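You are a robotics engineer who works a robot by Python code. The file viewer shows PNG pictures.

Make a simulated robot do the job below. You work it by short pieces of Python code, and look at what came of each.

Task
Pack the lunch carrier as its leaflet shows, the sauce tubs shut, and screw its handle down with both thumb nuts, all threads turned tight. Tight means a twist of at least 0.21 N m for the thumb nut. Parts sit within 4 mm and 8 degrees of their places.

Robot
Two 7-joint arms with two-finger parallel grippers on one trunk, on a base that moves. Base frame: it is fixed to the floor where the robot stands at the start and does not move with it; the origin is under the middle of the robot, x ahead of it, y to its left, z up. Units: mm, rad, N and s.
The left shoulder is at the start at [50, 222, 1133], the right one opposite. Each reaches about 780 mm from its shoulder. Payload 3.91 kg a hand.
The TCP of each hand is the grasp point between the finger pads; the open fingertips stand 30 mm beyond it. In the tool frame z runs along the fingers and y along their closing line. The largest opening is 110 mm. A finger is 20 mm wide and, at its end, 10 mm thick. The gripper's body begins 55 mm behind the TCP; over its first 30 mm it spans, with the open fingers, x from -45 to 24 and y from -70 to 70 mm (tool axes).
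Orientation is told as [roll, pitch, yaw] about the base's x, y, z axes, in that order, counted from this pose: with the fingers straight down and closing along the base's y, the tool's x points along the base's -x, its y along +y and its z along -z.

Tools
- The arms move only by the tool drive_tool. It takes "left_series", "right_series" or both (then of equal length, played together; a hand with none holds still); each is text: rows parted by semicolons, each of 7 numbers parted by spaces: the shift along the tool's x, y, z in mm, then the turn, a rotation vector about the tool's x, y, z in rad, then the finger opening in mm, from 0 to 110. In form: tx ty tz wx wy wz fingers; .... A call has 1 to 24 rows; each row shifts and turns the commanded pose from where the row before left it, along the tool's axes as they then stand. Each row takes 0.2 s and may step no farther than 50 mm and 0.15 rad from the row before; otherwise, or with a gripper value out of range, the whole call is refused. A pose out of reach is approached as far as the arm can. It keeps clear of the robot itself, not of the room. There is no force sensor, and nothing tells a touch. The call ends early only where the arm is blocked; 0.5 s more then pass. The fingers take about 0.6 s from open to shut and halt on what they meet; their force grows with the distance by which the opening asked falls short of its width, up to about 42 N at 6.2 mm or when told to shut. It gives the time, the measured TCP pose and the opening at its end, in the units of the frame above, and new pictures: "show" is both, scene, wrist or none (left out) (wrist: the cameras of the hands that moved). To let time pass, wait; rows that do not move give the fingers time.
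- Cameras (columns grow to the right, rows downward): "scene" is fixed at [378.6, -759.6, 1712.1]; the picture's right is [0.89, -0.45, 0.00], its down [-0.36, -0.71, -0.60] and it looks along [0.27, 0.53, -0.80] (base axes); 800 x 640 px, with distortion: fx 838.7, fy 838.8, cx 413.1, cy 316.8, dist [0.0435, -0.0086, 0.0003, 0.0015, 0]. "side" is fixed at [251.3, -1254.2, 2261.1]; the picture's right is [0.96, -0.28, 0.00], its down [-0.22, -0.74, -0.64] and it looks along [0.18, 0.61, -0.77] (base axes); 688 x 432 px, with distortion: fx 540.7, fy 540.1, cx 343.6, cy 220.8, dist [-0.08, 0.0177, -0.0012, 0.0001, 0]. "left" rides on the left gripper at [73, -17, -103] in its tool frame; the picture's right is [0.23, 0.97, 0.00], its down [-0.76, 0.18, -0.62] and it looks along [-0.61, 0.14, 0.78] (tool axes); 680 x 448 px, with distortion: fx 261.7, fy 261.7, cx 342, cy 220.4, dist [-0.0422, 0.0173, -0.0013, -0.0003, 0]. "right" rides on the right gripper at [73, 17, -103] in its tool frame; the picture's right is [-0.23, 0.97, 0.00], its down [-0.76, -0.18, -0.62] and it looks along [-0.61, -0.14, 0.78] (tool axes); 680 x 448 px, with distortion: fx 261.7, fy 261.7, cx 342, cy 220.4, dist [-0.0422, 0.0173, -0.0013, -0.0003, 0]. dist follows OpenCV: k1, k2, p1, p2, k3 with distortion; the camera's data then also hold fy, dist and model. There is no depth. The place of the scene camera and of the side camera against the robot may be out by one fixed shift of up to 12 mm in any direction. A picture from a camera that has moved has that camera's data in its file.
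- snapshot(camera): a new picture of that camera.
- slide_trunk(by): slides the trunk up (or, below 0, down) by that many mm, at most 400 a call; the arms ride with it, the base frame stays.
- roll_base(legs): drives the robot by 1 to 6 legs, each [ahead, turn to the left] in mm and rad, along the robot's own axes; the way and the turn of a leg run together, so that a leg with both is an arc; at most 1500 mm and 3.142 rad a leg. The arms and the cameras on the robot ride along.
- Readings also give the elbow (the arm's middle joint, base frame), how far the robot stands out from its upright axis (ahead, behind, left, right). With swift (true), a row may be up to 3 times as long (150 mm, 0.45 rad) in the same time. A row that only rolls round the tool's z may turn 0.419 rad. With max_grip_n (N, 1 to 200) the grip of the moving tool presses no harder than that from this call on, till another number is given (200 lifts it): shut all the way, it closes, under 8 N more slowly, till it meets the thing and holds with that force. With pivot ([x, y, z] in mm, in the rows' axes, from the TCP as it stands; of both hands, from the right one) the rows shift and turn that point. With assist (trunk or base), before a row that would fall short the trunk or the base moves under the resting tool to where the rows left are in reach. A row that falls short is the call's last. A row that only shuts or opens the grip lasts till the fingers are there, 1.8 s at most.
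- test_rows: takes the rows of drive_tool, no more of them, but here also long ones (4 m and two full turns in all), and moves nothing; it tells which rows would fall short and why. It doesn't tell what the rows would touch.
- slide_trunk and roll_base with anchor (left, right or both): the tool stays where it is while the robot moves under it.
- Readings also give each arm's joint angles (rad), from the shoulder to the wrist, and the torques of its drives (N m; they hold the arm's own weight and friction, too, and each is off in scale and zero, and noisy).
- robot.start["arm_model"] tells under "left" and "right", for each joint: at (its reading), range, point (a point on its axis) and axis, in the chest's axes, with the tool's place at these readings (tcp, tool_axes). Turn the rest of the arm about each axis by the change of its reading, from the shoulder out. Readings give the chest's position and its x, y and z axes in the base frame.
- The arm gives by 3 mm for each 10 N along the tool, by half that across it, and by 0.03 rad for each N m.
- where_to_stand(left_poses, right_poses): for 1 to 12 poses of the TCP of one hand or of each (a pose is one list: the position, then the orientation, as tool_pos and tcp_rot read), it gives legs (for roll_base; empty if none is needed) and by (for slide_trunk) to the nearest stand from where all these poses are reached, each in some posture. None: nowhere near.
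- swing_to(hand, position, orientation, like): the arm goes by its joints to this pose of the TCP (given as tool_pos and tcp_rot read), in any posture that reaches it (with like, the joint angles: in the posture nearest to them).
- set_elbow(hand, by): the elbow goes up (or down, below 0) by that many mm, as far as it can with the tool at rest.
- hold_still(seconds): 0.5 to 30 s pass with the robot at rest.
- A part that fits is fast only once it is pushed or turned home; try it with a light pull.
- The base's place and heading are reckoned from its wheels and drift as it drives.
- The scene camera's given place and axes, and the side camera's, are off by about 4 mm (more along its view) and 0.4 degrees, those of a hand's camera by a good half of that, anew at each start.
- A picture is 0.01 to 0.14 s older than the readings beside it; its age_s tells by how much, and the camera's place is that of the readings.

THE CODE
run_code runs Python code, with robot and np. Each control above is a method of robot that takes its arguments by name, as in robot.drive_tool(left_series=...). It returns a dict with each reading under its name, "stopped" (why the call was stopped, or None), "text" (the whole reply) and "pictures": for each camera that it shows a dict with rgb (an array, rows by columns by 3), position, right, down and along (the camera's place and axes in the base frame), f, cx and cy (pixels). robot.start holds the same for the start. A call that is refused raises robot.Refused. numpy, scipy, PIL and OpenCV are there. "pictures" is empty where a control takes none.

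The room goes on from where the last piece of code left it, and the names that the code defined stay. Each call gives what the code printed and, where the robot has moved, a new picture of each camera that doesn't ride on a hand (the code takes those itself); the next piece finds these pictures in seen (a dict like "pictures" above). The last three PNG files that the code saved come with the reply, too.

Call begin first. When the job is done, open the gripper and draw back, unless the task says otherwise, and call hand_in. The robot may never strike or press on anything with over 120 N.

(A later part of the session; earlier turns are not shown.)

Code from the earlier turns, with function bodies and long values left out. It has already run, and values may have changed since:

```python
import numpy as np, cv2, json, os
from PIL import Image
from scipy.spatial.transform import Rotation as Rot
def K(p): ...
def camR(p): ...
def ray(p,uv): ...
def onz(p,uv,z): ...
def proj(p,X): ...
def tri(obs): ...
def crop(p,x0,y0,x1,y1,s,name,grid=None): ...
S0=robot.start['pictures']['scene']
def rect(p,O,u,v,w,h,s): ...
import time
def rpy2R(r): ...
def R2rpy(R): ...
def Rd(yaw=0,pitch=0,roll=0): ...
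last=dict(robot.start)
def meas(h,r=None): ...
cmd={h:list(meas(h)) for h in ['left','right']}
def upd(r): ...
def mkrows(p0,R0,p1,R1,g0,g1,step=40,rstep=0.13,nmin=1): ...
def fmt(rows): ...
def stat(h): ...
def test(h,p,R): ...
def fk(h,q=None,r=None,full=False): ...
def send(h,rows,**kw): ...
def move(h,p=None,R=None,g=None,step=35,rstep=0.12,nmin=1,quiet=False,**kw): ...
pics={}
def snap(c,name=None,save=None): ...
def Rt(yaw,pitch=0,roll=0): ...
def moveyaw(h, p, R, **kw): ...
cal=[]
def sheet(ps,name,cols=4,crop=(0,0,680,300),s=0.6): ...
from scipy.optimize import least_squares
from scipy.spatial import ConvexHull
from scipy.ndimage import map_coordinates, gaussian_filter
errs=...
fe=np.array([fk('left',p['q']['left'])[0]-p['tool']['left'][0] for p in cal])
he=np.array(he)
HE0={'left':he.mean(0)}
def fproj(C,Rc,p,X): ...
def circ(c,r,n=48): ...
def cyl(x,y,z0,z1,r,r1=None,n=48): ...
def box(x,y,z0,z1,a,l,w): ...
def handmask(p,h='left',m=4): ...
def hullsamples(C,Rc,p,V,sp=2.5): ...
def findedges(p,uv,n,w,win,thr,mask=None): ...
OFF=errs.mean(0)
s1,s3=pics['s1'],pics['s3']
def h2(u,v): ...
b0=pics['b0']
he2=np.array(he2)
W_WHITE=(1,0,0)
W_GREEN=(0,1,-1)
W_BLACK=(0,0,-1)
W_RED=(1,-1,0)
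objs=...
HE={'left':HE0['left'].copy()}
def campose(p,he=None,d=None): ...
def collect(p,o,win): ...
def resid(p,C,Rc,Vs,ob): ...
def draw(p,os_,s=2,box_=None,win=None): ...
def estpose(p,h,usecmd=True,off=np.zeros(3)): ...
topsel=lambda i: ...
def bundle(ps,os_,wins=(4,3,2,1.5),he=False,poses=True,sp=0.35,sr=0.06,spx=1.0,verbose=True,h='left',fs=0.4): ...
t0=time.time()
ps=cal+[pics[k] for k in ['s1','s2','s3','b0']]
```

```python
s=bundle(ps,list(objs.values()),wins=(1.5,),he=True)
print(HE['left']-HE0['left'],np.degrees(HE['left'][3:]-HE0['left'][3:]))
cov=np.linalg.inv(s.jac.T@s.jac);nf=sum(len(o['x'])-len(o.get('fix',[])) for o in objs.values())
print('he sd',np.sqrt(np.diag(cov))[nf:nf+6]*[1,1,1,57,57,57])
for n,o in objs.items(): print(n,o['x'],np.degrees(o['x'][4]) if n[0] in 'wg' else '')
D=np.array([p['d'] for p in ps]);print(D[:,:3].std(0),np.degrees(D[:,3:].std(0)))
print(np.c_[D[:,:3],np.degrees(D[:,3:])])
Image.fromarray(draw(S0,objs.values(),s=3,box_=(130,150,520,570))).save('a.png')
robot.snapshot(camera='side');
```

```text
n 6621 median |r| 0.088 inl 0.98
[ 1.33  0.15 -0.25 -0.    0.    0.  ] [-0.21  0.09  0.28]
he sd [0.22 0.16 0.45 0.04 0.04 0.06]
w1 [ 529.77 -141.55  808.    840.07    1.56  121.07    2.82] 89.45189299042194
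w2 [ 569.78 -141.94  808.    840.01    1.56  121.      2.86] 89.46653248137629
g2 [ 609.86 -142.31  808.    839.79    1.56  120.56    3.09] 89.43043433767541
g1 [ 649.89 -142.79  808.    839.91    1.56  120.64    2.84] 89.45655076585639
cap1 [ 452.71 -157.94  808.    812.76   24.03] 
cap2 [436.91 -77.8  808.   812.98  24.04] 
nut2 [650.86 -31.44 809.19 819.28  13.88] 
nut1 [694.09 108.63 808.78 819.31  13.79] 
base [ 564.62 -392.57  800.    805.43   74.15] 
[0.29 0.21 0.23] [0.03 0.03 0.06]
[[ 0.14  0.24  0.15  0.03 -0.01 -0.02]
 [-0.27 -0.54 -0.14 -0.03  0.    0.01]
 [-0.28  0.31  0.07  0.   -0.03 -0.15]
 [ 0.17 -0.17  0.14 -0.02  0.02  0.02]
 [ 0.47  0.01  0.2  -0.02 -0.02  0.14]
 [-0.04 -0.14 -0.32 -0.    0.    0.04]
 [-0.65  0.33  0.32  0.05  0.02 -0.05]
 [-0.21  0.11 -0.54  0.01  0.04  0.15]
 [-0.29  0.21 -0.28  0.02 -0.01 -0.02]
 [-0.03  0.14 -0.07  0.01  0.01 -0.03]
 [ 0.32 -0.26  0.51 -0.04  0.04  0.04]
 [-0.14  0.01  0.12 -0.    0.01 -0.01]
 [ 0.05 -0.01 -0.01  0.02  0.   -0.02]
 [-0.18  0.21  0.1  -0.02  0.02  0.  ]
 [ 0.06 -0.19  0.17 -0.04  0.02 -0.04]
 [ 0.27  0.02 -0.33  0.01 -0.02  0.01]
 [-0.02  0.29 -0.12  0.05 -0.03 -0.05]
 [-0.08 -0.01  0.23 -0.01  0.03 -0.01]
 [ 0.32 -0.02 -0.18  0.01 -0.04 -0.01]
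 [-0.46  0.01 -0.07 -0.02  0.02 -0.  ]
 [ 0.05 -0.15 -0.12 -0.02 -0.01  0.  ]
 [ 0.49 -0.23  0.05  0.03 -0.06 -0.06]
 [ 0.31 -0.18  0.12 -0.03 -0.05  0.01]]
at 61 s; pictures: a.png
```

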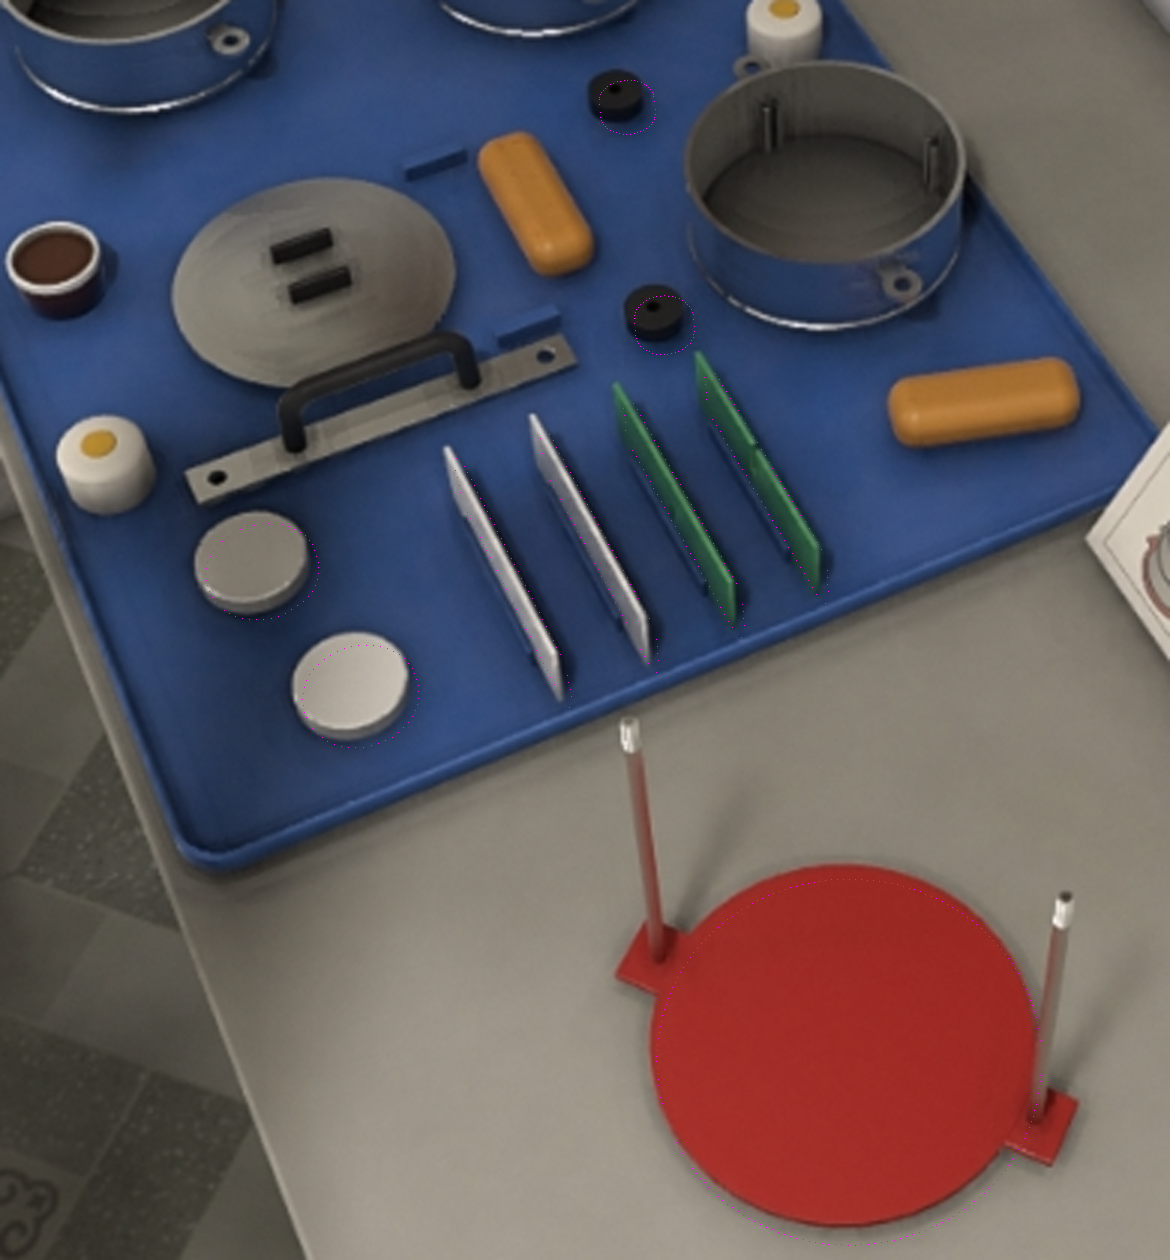

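```python
import copy
SC={'C':np.array(S0['position'],float),'Rc':camR(S0).T}
SC['Rc']=SC['Rc']@Rot.from_rotvec([-4/838,3.3/838,0]).as_matrix()
def regscene(p,os_,wins=(4,3,2,1.5)):
    for win in wins:
        p.update(SC);ob=[collect(p,o,win) for o in os_];Vs=[o['f'](np.array(o['x'],float)) for o in os_]
        def fun(x):
            r=np.concatenate([a for V,b in zip(Vs,ob) for a in resid(p,SC['C']+x[:3],Rot.from_rotvec(x[3:]).as_matrix()@SC['Rc'],V,b)])
            return np.r_[np.sign(r)*.4*np.sqrt(np.log1p((r/.4)**2)),(SC['C']+x[:3]-S0['position'])/20]
        s=least_squares(fun,np.zeros(6),x_scale='jac');SC['C']=SC['C']+s.x[:3];SC['Rc']=Rot.from_rotvec(s.x[3:]).as_matrix()@SC['Rc']
    p.update(SC);print('scene',SC['C']-S0['position'],np.median(np.abs(s.fun)))
regscene(S0,list(objs.values()))
def ray(p,uv):
    n=cv2.undistortPointsIter(np.array([[uv]],float),K(p),np.array(p['dist'],float),None,None,(3,50,1e-9))[0,0]
    C,Rc=campose(p);d=Rc@np.array([n[0],n[1],1.]); return C,d/np.linalg.norm(d)
def proj(p,X):
    C,Rc=campose(p);return fproj(C,Rc,p,np.atleast_2d(np.array(X,float)))
errlog=[]
def snap(c,name=None,save=None,usecmd=True):
    r=upd(robot.snapshot(camera=c));p=r['pictures'][c]
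    p['tool']={h:meas(h) for h in cmd}; p['gap']={h:last[h+'_finger_gap'] for h in cmd}
    p['q']={h:np.array(last[h+'_joint angles']) for h in cmd};p['cmd']={h:[cmd[h][0].copy(),cmd[h][1].copy()] for h in cmd}
    if c in cmd:
        p['hand']=c;p['est']=estpose(p,c,usecmd);p['d']=np.zeros(6);p['mask']=handmask(p,c)
        errlog.append(estpose(p,c,False)[0]-cmd[c][0])
    elif c=='scene': p.update(SC)
    if name: pics[name]=p
    if save: Image.fromarray(cv2.resize(p['rgb'][:320] if c in cmd else p['rgb'],None,fx=2,fy=2,interpolation=cv2.INTER_CUBIC)).save(save)
    return p
for i,v in enumerate([(700,230,930,0,0,0),(720,300,930,30,-15,0),(660,290,930,80,0,0),(500,280,940,60,0,0),(520,280,940,-20,0,0),(480,100,960,-60,0,0)]):
    if not move('left',v[:3],Rd(*v[3:])): break
    snap('left','t%d'%i)
sheet([pics['t%d'%i] for i in range(3)],'a.png',cols=1,s=2)
sheet([pics['t%d'%i] for i in range(3,6)],'b.png',cols=1,s=2)
```

```text
scene [ -4.35  -5.9  -10.25] 0.1137969208451822
left t=64 pos [699.  229.2 928.9] rpy [0.06 0.   0.23] gap 109.9 err [-1.  -0.8 -1.1] rerr [0.06 0.   0.23] q [ 1.29  2.35 -1.83  1.33  1.9  -1.19  0.04] 
left t=65 pos [720.6 300.8 928.9] rpy [  0.17 -15.01  30.02] gap 109.9 err [ 0.6  0.8 -1.1] rerr [0.15 0.07 0.07] q [ 1.3   2.4  -1.9   1.26  1.81 -0.92  0.48] 
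left t=67 pos [659.8 290.  930.6] rpy [-0.11 -0.17 80.21] gap 109.9 err [-0.2  0.   0.6] rerr [ 0.15 -0.14  0.21] q [ 1.22  2.44 -1.93  1.3   2.04 -1.11  1.24] 
!! : [[0.4123, -0.9111, 0.0002], [0.9111, 0.4123, -0.0001], [0.0, 0.0002, 1.0]]
left t=68 pos [516.8 282.3 938. ] rpy [ 0.23 -0.29 62.34] gap 109.9 err [0. 0. 0.] rerr [0. 0. 0.] q [ 0.6   2.57 -2.26  1.82  2.83 -0.54  0.36] 
Traceback (most recent call last):
  File "code19", line 35, in <module>
    sheet([pics['t%d'%i] for i in range(3,6)],'b.png',cols=1,s=2)
           ~~~~^^^^^^^^^
KeyError: 't3'
at 68 s; pictures: scene, side, a.png
```

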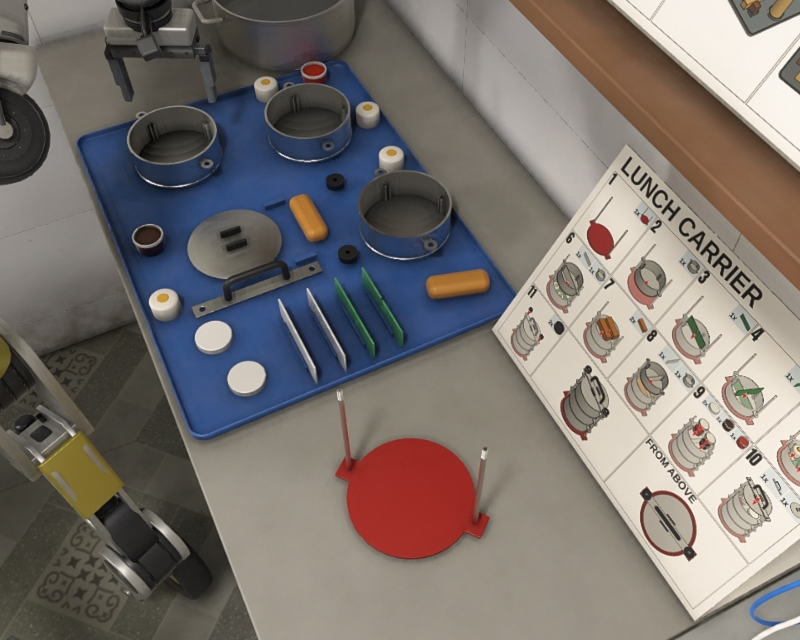

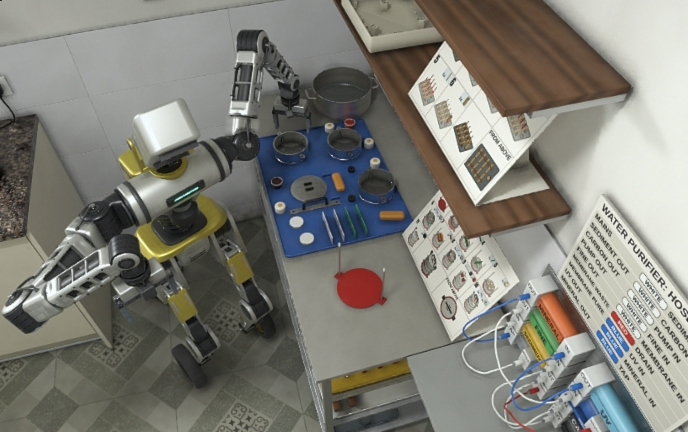

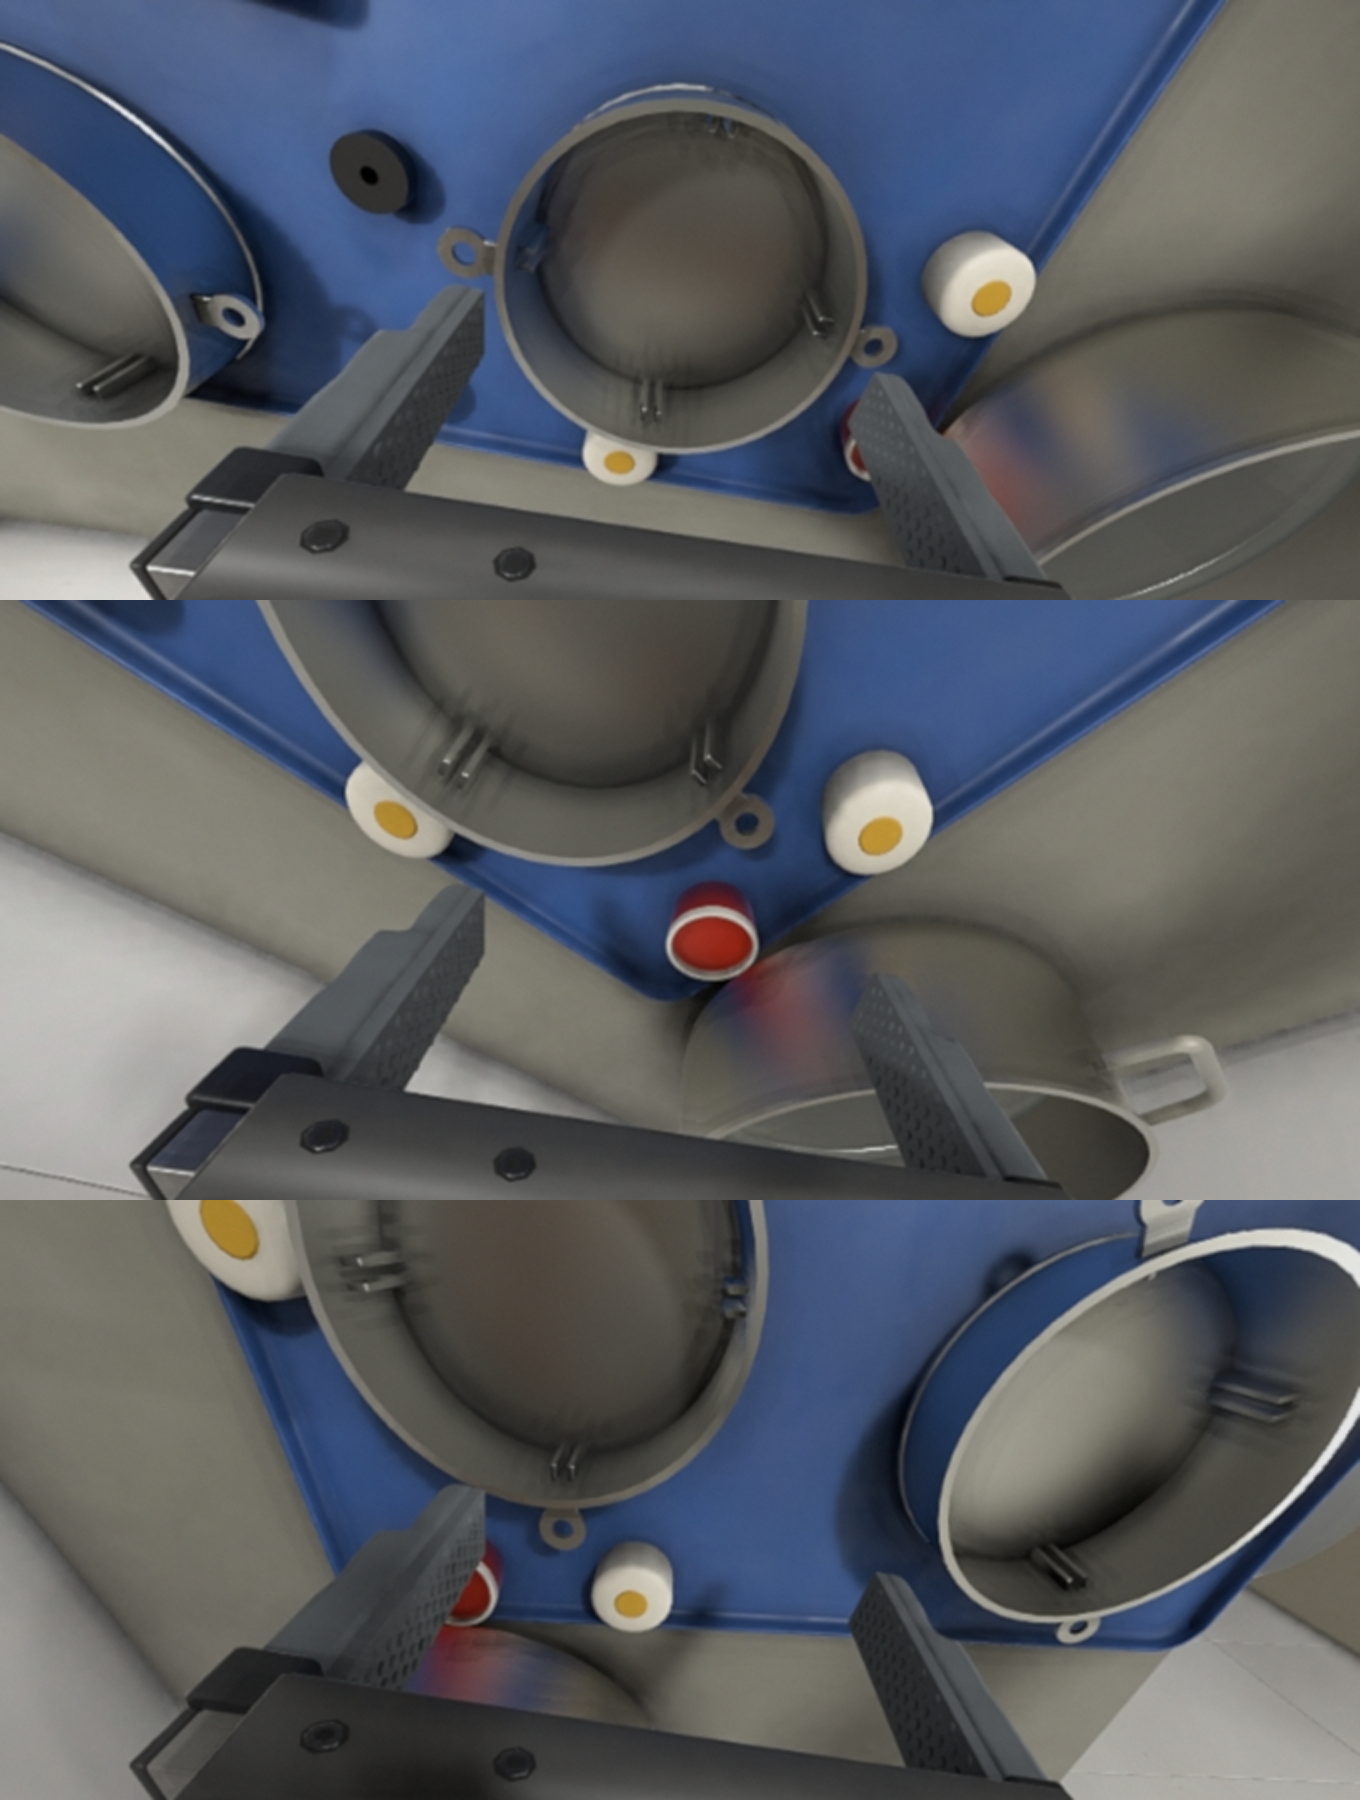

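```python
print(last['text'])
snap('left','t3',usecmd=False)
move('left',[560,250,950],Rd(0));print(last['left_elbow'])
snap('left','t4')
move('left',[540,80,950],Rd(-90));print(last['left_elbow'])
snap('left','t5')
move('left',[540,60,950],Rd(-170,-10));print(last['left_elbow'])
snap('left','t6')
sheet([pics['t%d'%i] for i in range(3,5)],'a.png',cols=1,s=2)
sheet([pics['t%d'%i] for i in range(5,7)],'b.png',cols=1,s=2)
crop(S0,480,0,800,260,4,'c.png',20)
```

```text
time_s: 68.4
left_tool_pos: [516.8, 282.3, 938.0]
left_tcp_rot: [0.004, -0.005, 1.088]
left_finger_gap: 109.9
left_joint angles: [0.604, 2.567, -2.264, 1.817, 2.833, -0.543, 0.356]
left_joint torques: [-7.35, 8.12, 1.92, -4.14, -0.21, -0.09, -0.09]
left_elbow: [400.8, 162.1, 1363.8]
left hand out of reach, approached as far as the arm can: row 5 (row 5: joint 2, 5 at its end (1 is at the shoulder); short by 18.0 mm and 0.035 rad)
right_tool_pos: [-0.7, -484.1, 1147.7]
right_tcp_rot: [-0.001, 0.001, -1.146]
right_finger_gap: 109.8
right_joint angles: [1.73, 1.03, -1.126, 2.114, -1.169, 2.011, -1.946]
right_joint torques: [7.26, -0.09, 4.4, -1.62, -0.06, 0.04, -0.01]
right_elbow: [-256.7, -479.0, 1210.8]
left joints allow a turn about the tool's z of: [3.316, -2.618]
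trunk travel left (down, up): [-415.0, 67.0]
robot x, y, heading: [79.9, -89.2, -1.147]
stands out: [372.0, 293.0, 606.0, 536.0]
chest position: [78.9, -88.5, 1173.9]
chest axes: [[0.4123, -0.9111, 0.0002], [0.9111, 0.4123, -0.0001], [0.0, 0.0002, 1.0]]
left t=71 pos [561.4 249.5 950.7] rpy [-0.29  0.06 -0.52] gap 109.9 err [ 1.4 -0.5  0.7] rerr [-0.29  0.06 -0.52] q [ 0.61  2.57 -2.09  1.81  2.64 -0.62 -0.46] 
[400.7, 163.6, 1363.5]
!! : [[0.4123, -0.9111, 0.0002], [0.9111, 0.4123, 0.0], [0.0, 0.0002, 1.0]]
left t=74 pos [545.6 109.2 949.6] rpy [ -0.57  -0.17 -74.31] gap 109.9 err [0. 0. 0.] rerr [0. 0. 0.] q [ 0.18  2.56 -1.74  2.24  2.87 -0.33 -1.61] 
[447.0, 71.3, 1403.9]
left t=77 pos [541.2  60.9 949.6] rpy [   0.06  -10.26 -169.94] gap 109.9 err [ 1.2  0.9 -0.4] rerr [-0.1   0.24  0.07] q [ 0.49  2.52 -1.6   2.22  2.26 -0.69 -2.57] 
[428.2, 135.5, 1377.5]
at 77 s; pictures: scene, side, a.png, b.png, c.png
```

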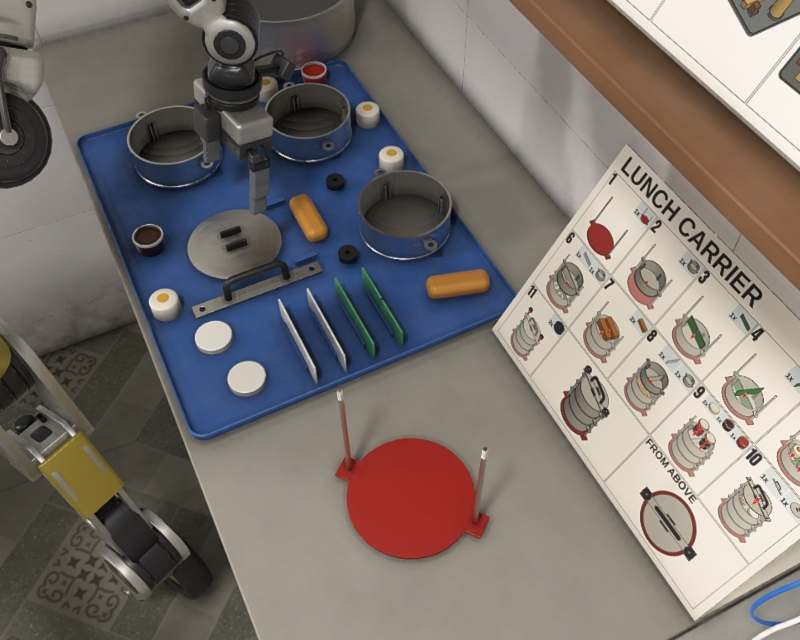

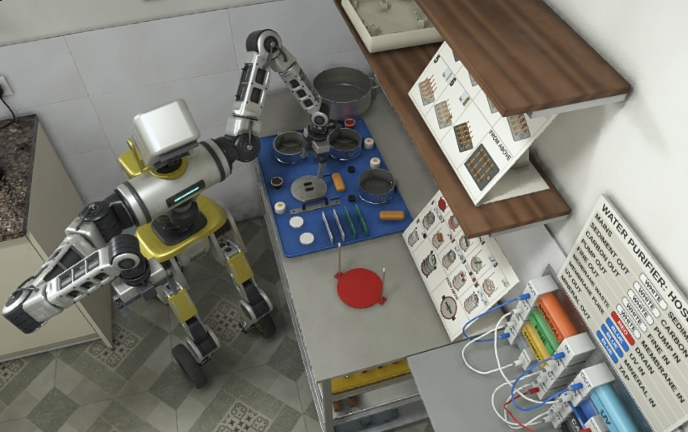

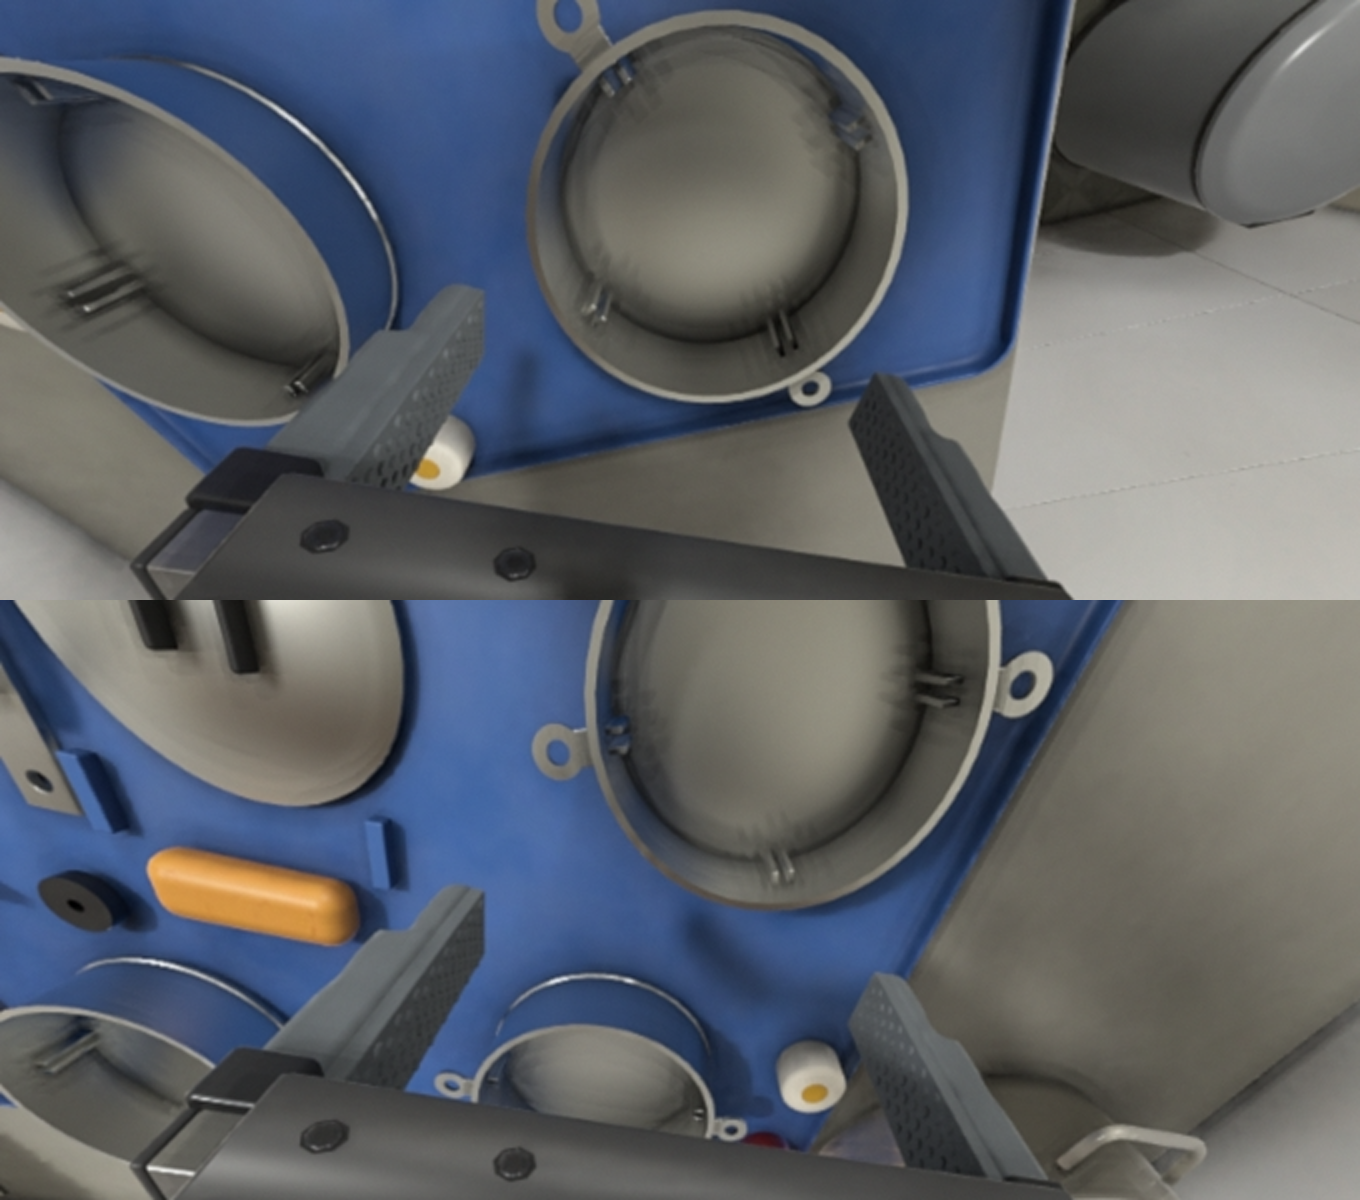

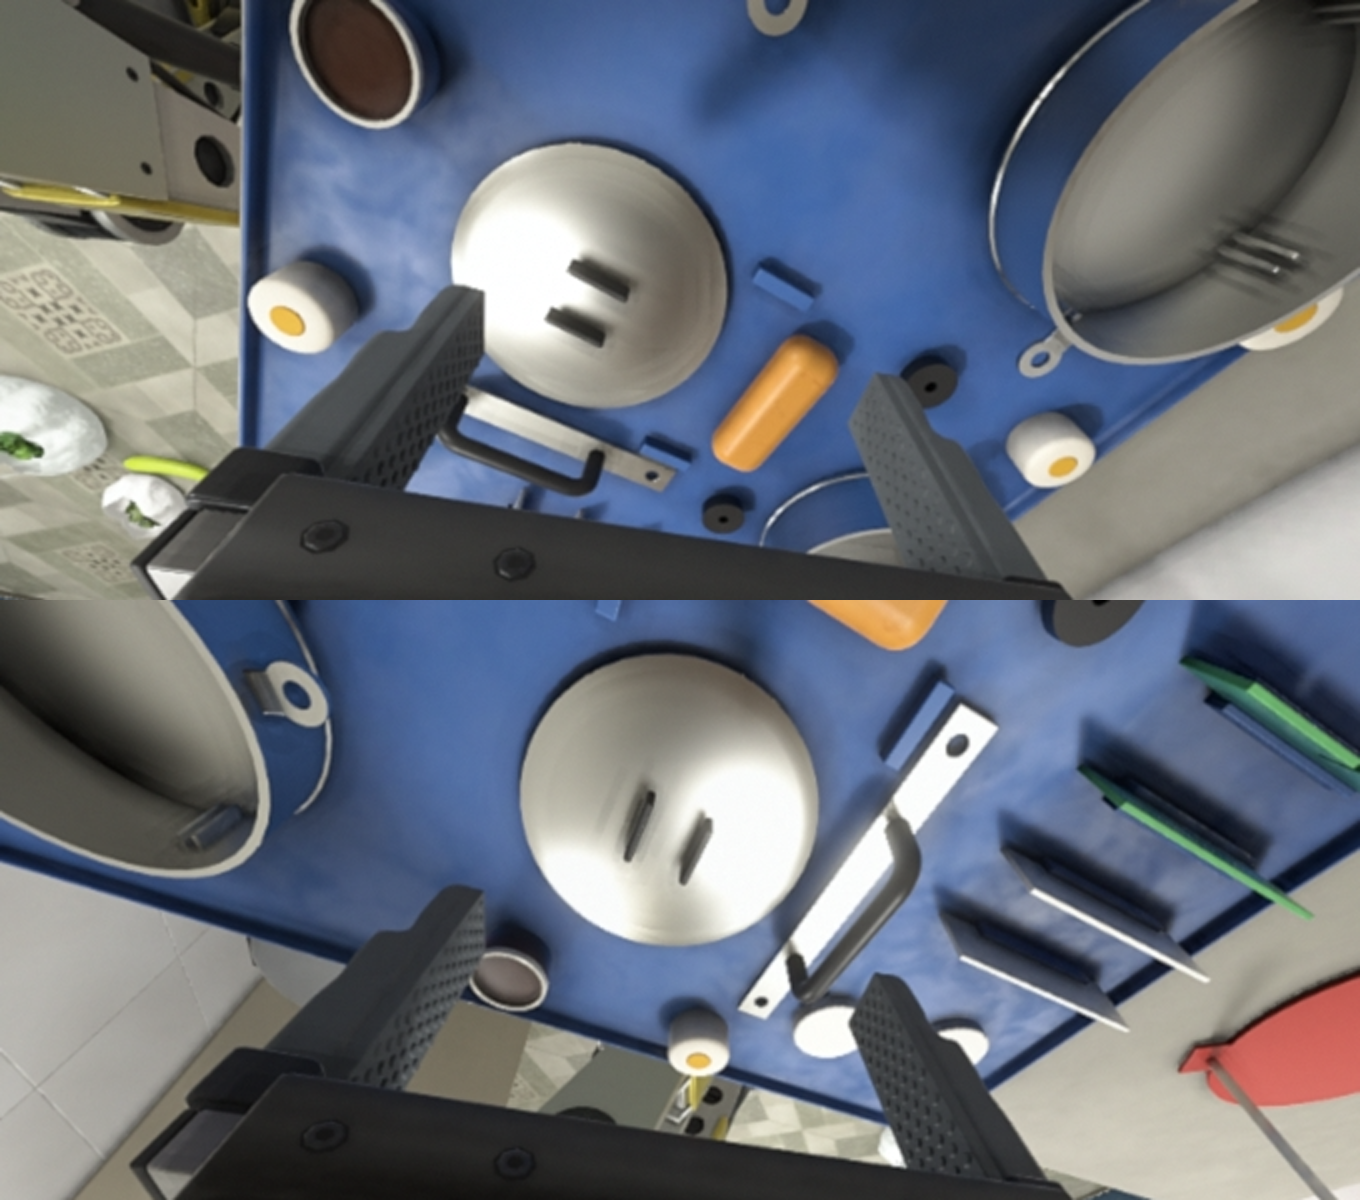

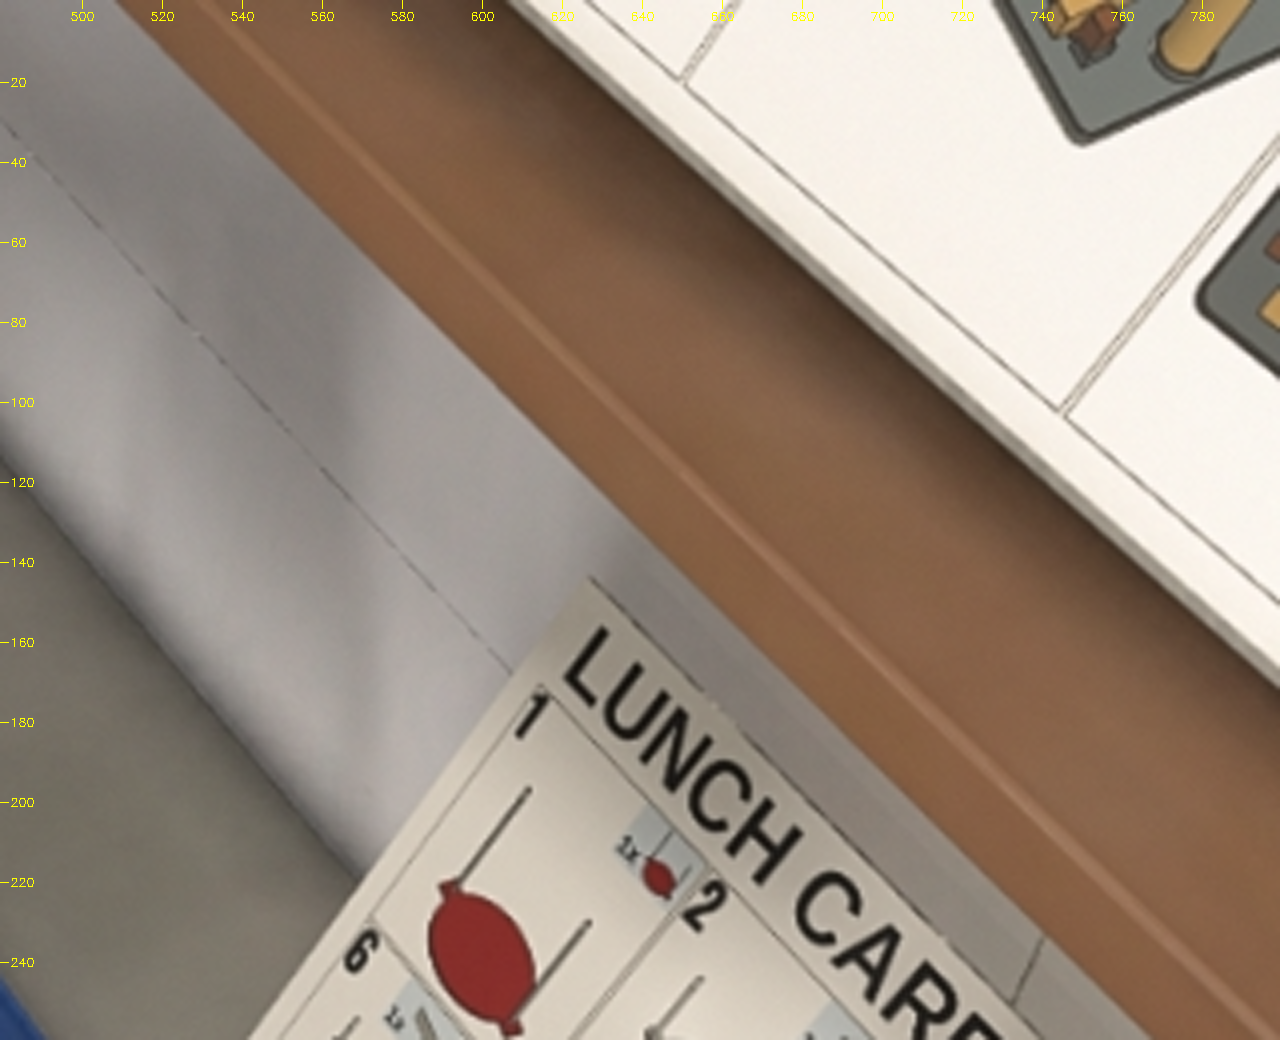

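```python
P=pics
print('T2 lugs',tri([(P['t0'],h2(462,253)),(P['t4'],h2(452,1084-600)),(P['s1'],h2(1205,537))]),tri([(P['t0'],h2(873,347)),(P['t1'],h2(746,823-600)),(P['t2'],h2(562,1528-1200))]))
print('T1 lugs',tri([(P['t3'],h2(568,14)),(P['t4'],h2(558,752-600)),(P['t6'],h2(296,693-600))]),tri([(P['t3'],h2(810,388)),(P['t4'],h2(1023,684-600)),(P['t2'],h2(1077,1628-1200))]))
print('T3 lugs',tri([(P['s2'],h2(452,263)),(P['s1'],h2(725,524)),(P['c3'],h2(295,820-600))]),tri([(P['s2'],h2(861,351)),(P['t0'],h2(233,317)),(P['c9'],h2(1117,1240-1200))]))
print('e1',tri([(P['t0'],h2(991,298)),(P['t1'],h2(880,836-600)),(P['t2'],h2(631,1604-1200))]))
print('e2',tri([(P['t0'],h2(619,463)),(P['t1'],h2(396,820-600)),(P['t2'],h2(230,1228-1200))]))
print('e3',tri([(P['s3'],h2(1146,605)),(P['t5'],h2(1064,466)),(S0,(391,152.3))]))
print('e0',tri([(P['t5'],h2(287,321)),(P['t6'],h2(699,1060-600))]))
print('red',tri([(P['t1'],h2(712,947-600)),(S0,(313.7,69.5))]))
print('brown',tri([(P['t5'],h2(354,55)),(P['t6'],h2(508,980-600)),(S0,(147.3,235))]))
print('rib tops T2',tri([(P['t0'],h2(643,416)),(P['t1'],h2(444,768-600))]),tri([(P['t0'],h2(659,417)),(P['t1'],h2(464,780-600))]))
print('rodtop',tri([(P['b0'],h2(730,78)),(S0,(339.4,390.3))]),tri([(P['b0'],h2(627,470)),(S0,(484.8,448.8))]))
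print('holes',tri([(P['t6'],h2(957,745-600)),(P['c9'],h2(682,1406-1200)),(P['c0'],h2(821,281))]),tri([(P['t6'],h2(761,1002-600)),(P['c9'],h2(322,1319-1200))]))
print('lid',onz(P['t6'],h2(669,800-600),815))
```

```text
T2 lugs (array([703.28, 151.88, 847.8 ]), [0.5, 0.9, 0.7]) (array([705.99, 310.37, 845.24]), [0.3, 0.3, 0.5])
T1 lugs (array([528.88, 197.27, 845.8 ]), [0.6, 0.3, 0.3]) (array([474.63, 346.49, 846.13]), [0.4, 0.4, 0.1])
T3 lugs (array([748.15, -94.27, 847.2 ]), [0.2, 0.3, 0.1]) (array([748.48,  63.87, 847.74]), [0.6, 0.4, 0.3])
e1 (array([680.24, 355.86, 830.53]), [0.3, 0.4, 0.6])
e2 (array([802.2 , 221.02, 831.38]), [0.2, 0.2, 0.2])
e3 (array([789.24, 110.28, 832.52]), [0.6, 0.5, 0.3])
e0 (array([396.85,  -5.47, 831.75]), [0.2, 0.2])
red (array([765.83, 353.82, 828.07]), [0.4, 0.4])
brown (array([411.31, 115.29, 829.31]), [0.6, 0.8, 0.4])
rib tops T2 (array([766.07, 227.15, 837.26]), [0.3, 0.3]) (array([762.44, 233.99, 841.03]), [0.2, 0.2])
rodtop (array([ 515.54, -330.83,  979.56]), [0.2, 0.2]) (array([ 613.35, -454.98,  979.13]), [0.0, 0.0])
holes (array([596.64, -28.3 , 810.93]), [0.3, 0.3, 0.2]) (array([439.67, -26.89, 811.33]), [0.0, 0.0])
lid [531.61  68.59 815.  ]
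at 77 s; pictures: none, as the robot has not moved
```

```python
W_GB=(1,0,-1)   # grey or white against blue
def tierf(x):
    cx,cy,a,zr,ro,zl,L,rl,rh=x
    u=np.array([np.cos(a),np.sin(a)])
    return [circ((cx,cy,zr),ro,96)]+[circ((cx+s*L*u[0],cy+s*L*u[1],zl),rl,32) for s in(1,-1)]+[circ((cx+s*L*u[0],cy+s*L*u[1],zl),rh,24) for s in(1,-1)]
def tiersel(k,X,C,x):
    c=x[:2];d=X[:,:2]-c;r=np.linalg.norm(d,axis=1);u=np.array([np.cos(x[2]),np.sin(x[2])])
    if k==0: return np.abs(d@[-u[1],u[0]])>14
    if k in(1,2): return r>x[6]-3
    return np.ones(len(X),bool)
def mktier(a,b): 
    a=np.array(a);b=np.array(b);c=(a+b)/2
    return dict(x=[c[0],c[1],np.arctan2(*(b-a)[::-1]),854,65,846.5,79,9.5,4],f=tierf,w=[W_GB]*3+[(-1,0,1)]*2,thr=8,sel=tiersel)
objs['T1']=mktier((528.9,197.3),(474.6,346.5));objs['T2']=mktier((703.3,151.9),(706,310.4));objs['T3']=mktier((748.15,-94.3),(748.5,63.9))
def eggf(x): return [circ((x[0],x[1],x[2]),x[3],32),cyl(x[0],x[1],x[4],x[5],x[6])]
for n,c in dict(e0=(396.85,-5.5),e1=(680.2,355.9),e2=(802.2,221),e3=(789.2,110.3)).items():
    objs[n]=dict(x=[*c,831,8,808,828,19],f=eggf,w=[(0,0,-1),(1,0,0)],thr=12,fix=[4])
def tubf(x): return [circ((x[0],x[1],x[2]),x[3],48),circ((x[0],x[1],x[2]),x[4],48)]
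objs['red']=dict(x=[765.8,353.8,831,21,18.5],f=tubf,w=[(1,1,0),(0,-1,0)],thr=12)
objs['brown']=dict(x=[411.3,115.3,831,21,18.5],f=tubf,w=[(1,1,0),(0,-1,0)],thr=12)
objs['lid']=dict(x=[515,66,812,65],f=lambda x:[circ(x[:3],x[3],96)],w=W_GB,thr=8)
def barf(x):
    cx,cy,a,z,l,w,L,rh=x;u=np.array([np.cos(a),np.sin(a)])
    return [box(cx,cy,z,z,a,l,w)[:4]]+[circ((cx+s*L*u[0],cy+s*L*u[1],z),rh,24) for s in(1,-1)]
objs['bar']=dict(x=[518.2,-27.6,-0.009,811,182,21,79,4],f=barf,w=[W_GB,(-1,0,0),(-1,0,0)],thr=8)
allp=[p for k,p in pics.items() if k[0] in 'cstb']
def vis(p,X,m=10):
    C,Rc=campose(p)
    if ((np.array(X)-C)@Rc)[2]<20: return False
    u=proj(p,X)[0];H,W=p['rgb'].shape[:2]
    return m<u[0]<W-m and m<u[1]<H-m and not('mask' in p and p['mask'][int(u[1]),int(u[0])])
print('lid c',onz(S0,(234.5,244),812))
objs['lid']['x'][:2]=onz(S0,(234.5,244),812)[:2]
for n in ['T1','T2','T3','e0','e1','e2','e3','red','brown','lid','bar']:
    o=objs[n];ps=[p for p in allp if vis(p,[o['x'][0],o['x'][1],830]) and np.linalg.norm(campose(p)[0][:2]-o['x'][:2])<230]
    if n[0]!='T': ps=ps+[S0]
    bundle(ps,[o],wins=(3,2,1.5),poses=False);print(n,len(ps),o['x'],np.degrees(o['x'][2]) if n[0]=='T' or n=='bar' else '')
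sheet([draw(P[k],objs.values()) for k in ['t0','t5']],'a.png',cols=1,s=1)
sheet([draw(P[k],objs.values()) for k in ['t1','t6']],'b.png',cols=1,s=1)
robot.snapshot(camera='side');
```

```text
lid c [516.63  60.63 812.  ]
n 775 median |r| 0.239 inl 0.79
T1 4 [501.59 271.74   1.92 855.54  66.49 846.2   79.08   9.25   3.72] 109.9563433898753
n 642 median |r| 0.331 inl 0.76
T2 5 [705.03 230.66   1.56 855.41  66.42 846.6   78.96   9.38   3.65] 89.56327228738014
n 736 median |r| 0.222 inl 0.92
T3 6 [749.24 -15.15   1.56 855.86  66.37 846.09  79.17   9.41   3.35] 89.57132072077805
n 143 median |r| 0.256 inl 0.92
e0 2 [397.1   -4.77 832.04   7.63 808.   828.75  19.07] 
n 415 median |r| 0.272 inl 0.8
e1 5 [679.7  354.21 833.4    7.67 808.   829.35  19.  ] 
n 272 median |r| 0.217 inl 0.92
e2 4 [801.02 220.87 832.84   7.65 808.   829.12  18.72] 
n 80 median |r| 0.115 inl 0.88
e3 1 [789.12 110.14 832.51   7.57 808.   829.38  18.67] 
n 191 median |r| 0.388 inl 0.66
red 2 [764.43 352.23 829.79  22.01  18.21] 
n 283 median |r| 0.173 inl 0.76
brown 3 [411.92 115.15 830.44  21.23  18.75] 
n 1274 median |r| 0.225 inl 0.84
lid 10 [517.69  64.07 811.48  66.13] 
n 2569 median |r| 0.209 inl 0.88
bar 17 [517.69 -27.27  -0.01 809.07 182.95  20.63  78.99   4.  ] -0.6653118836645621
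at 77 s; pictures: a.png, b.png
```

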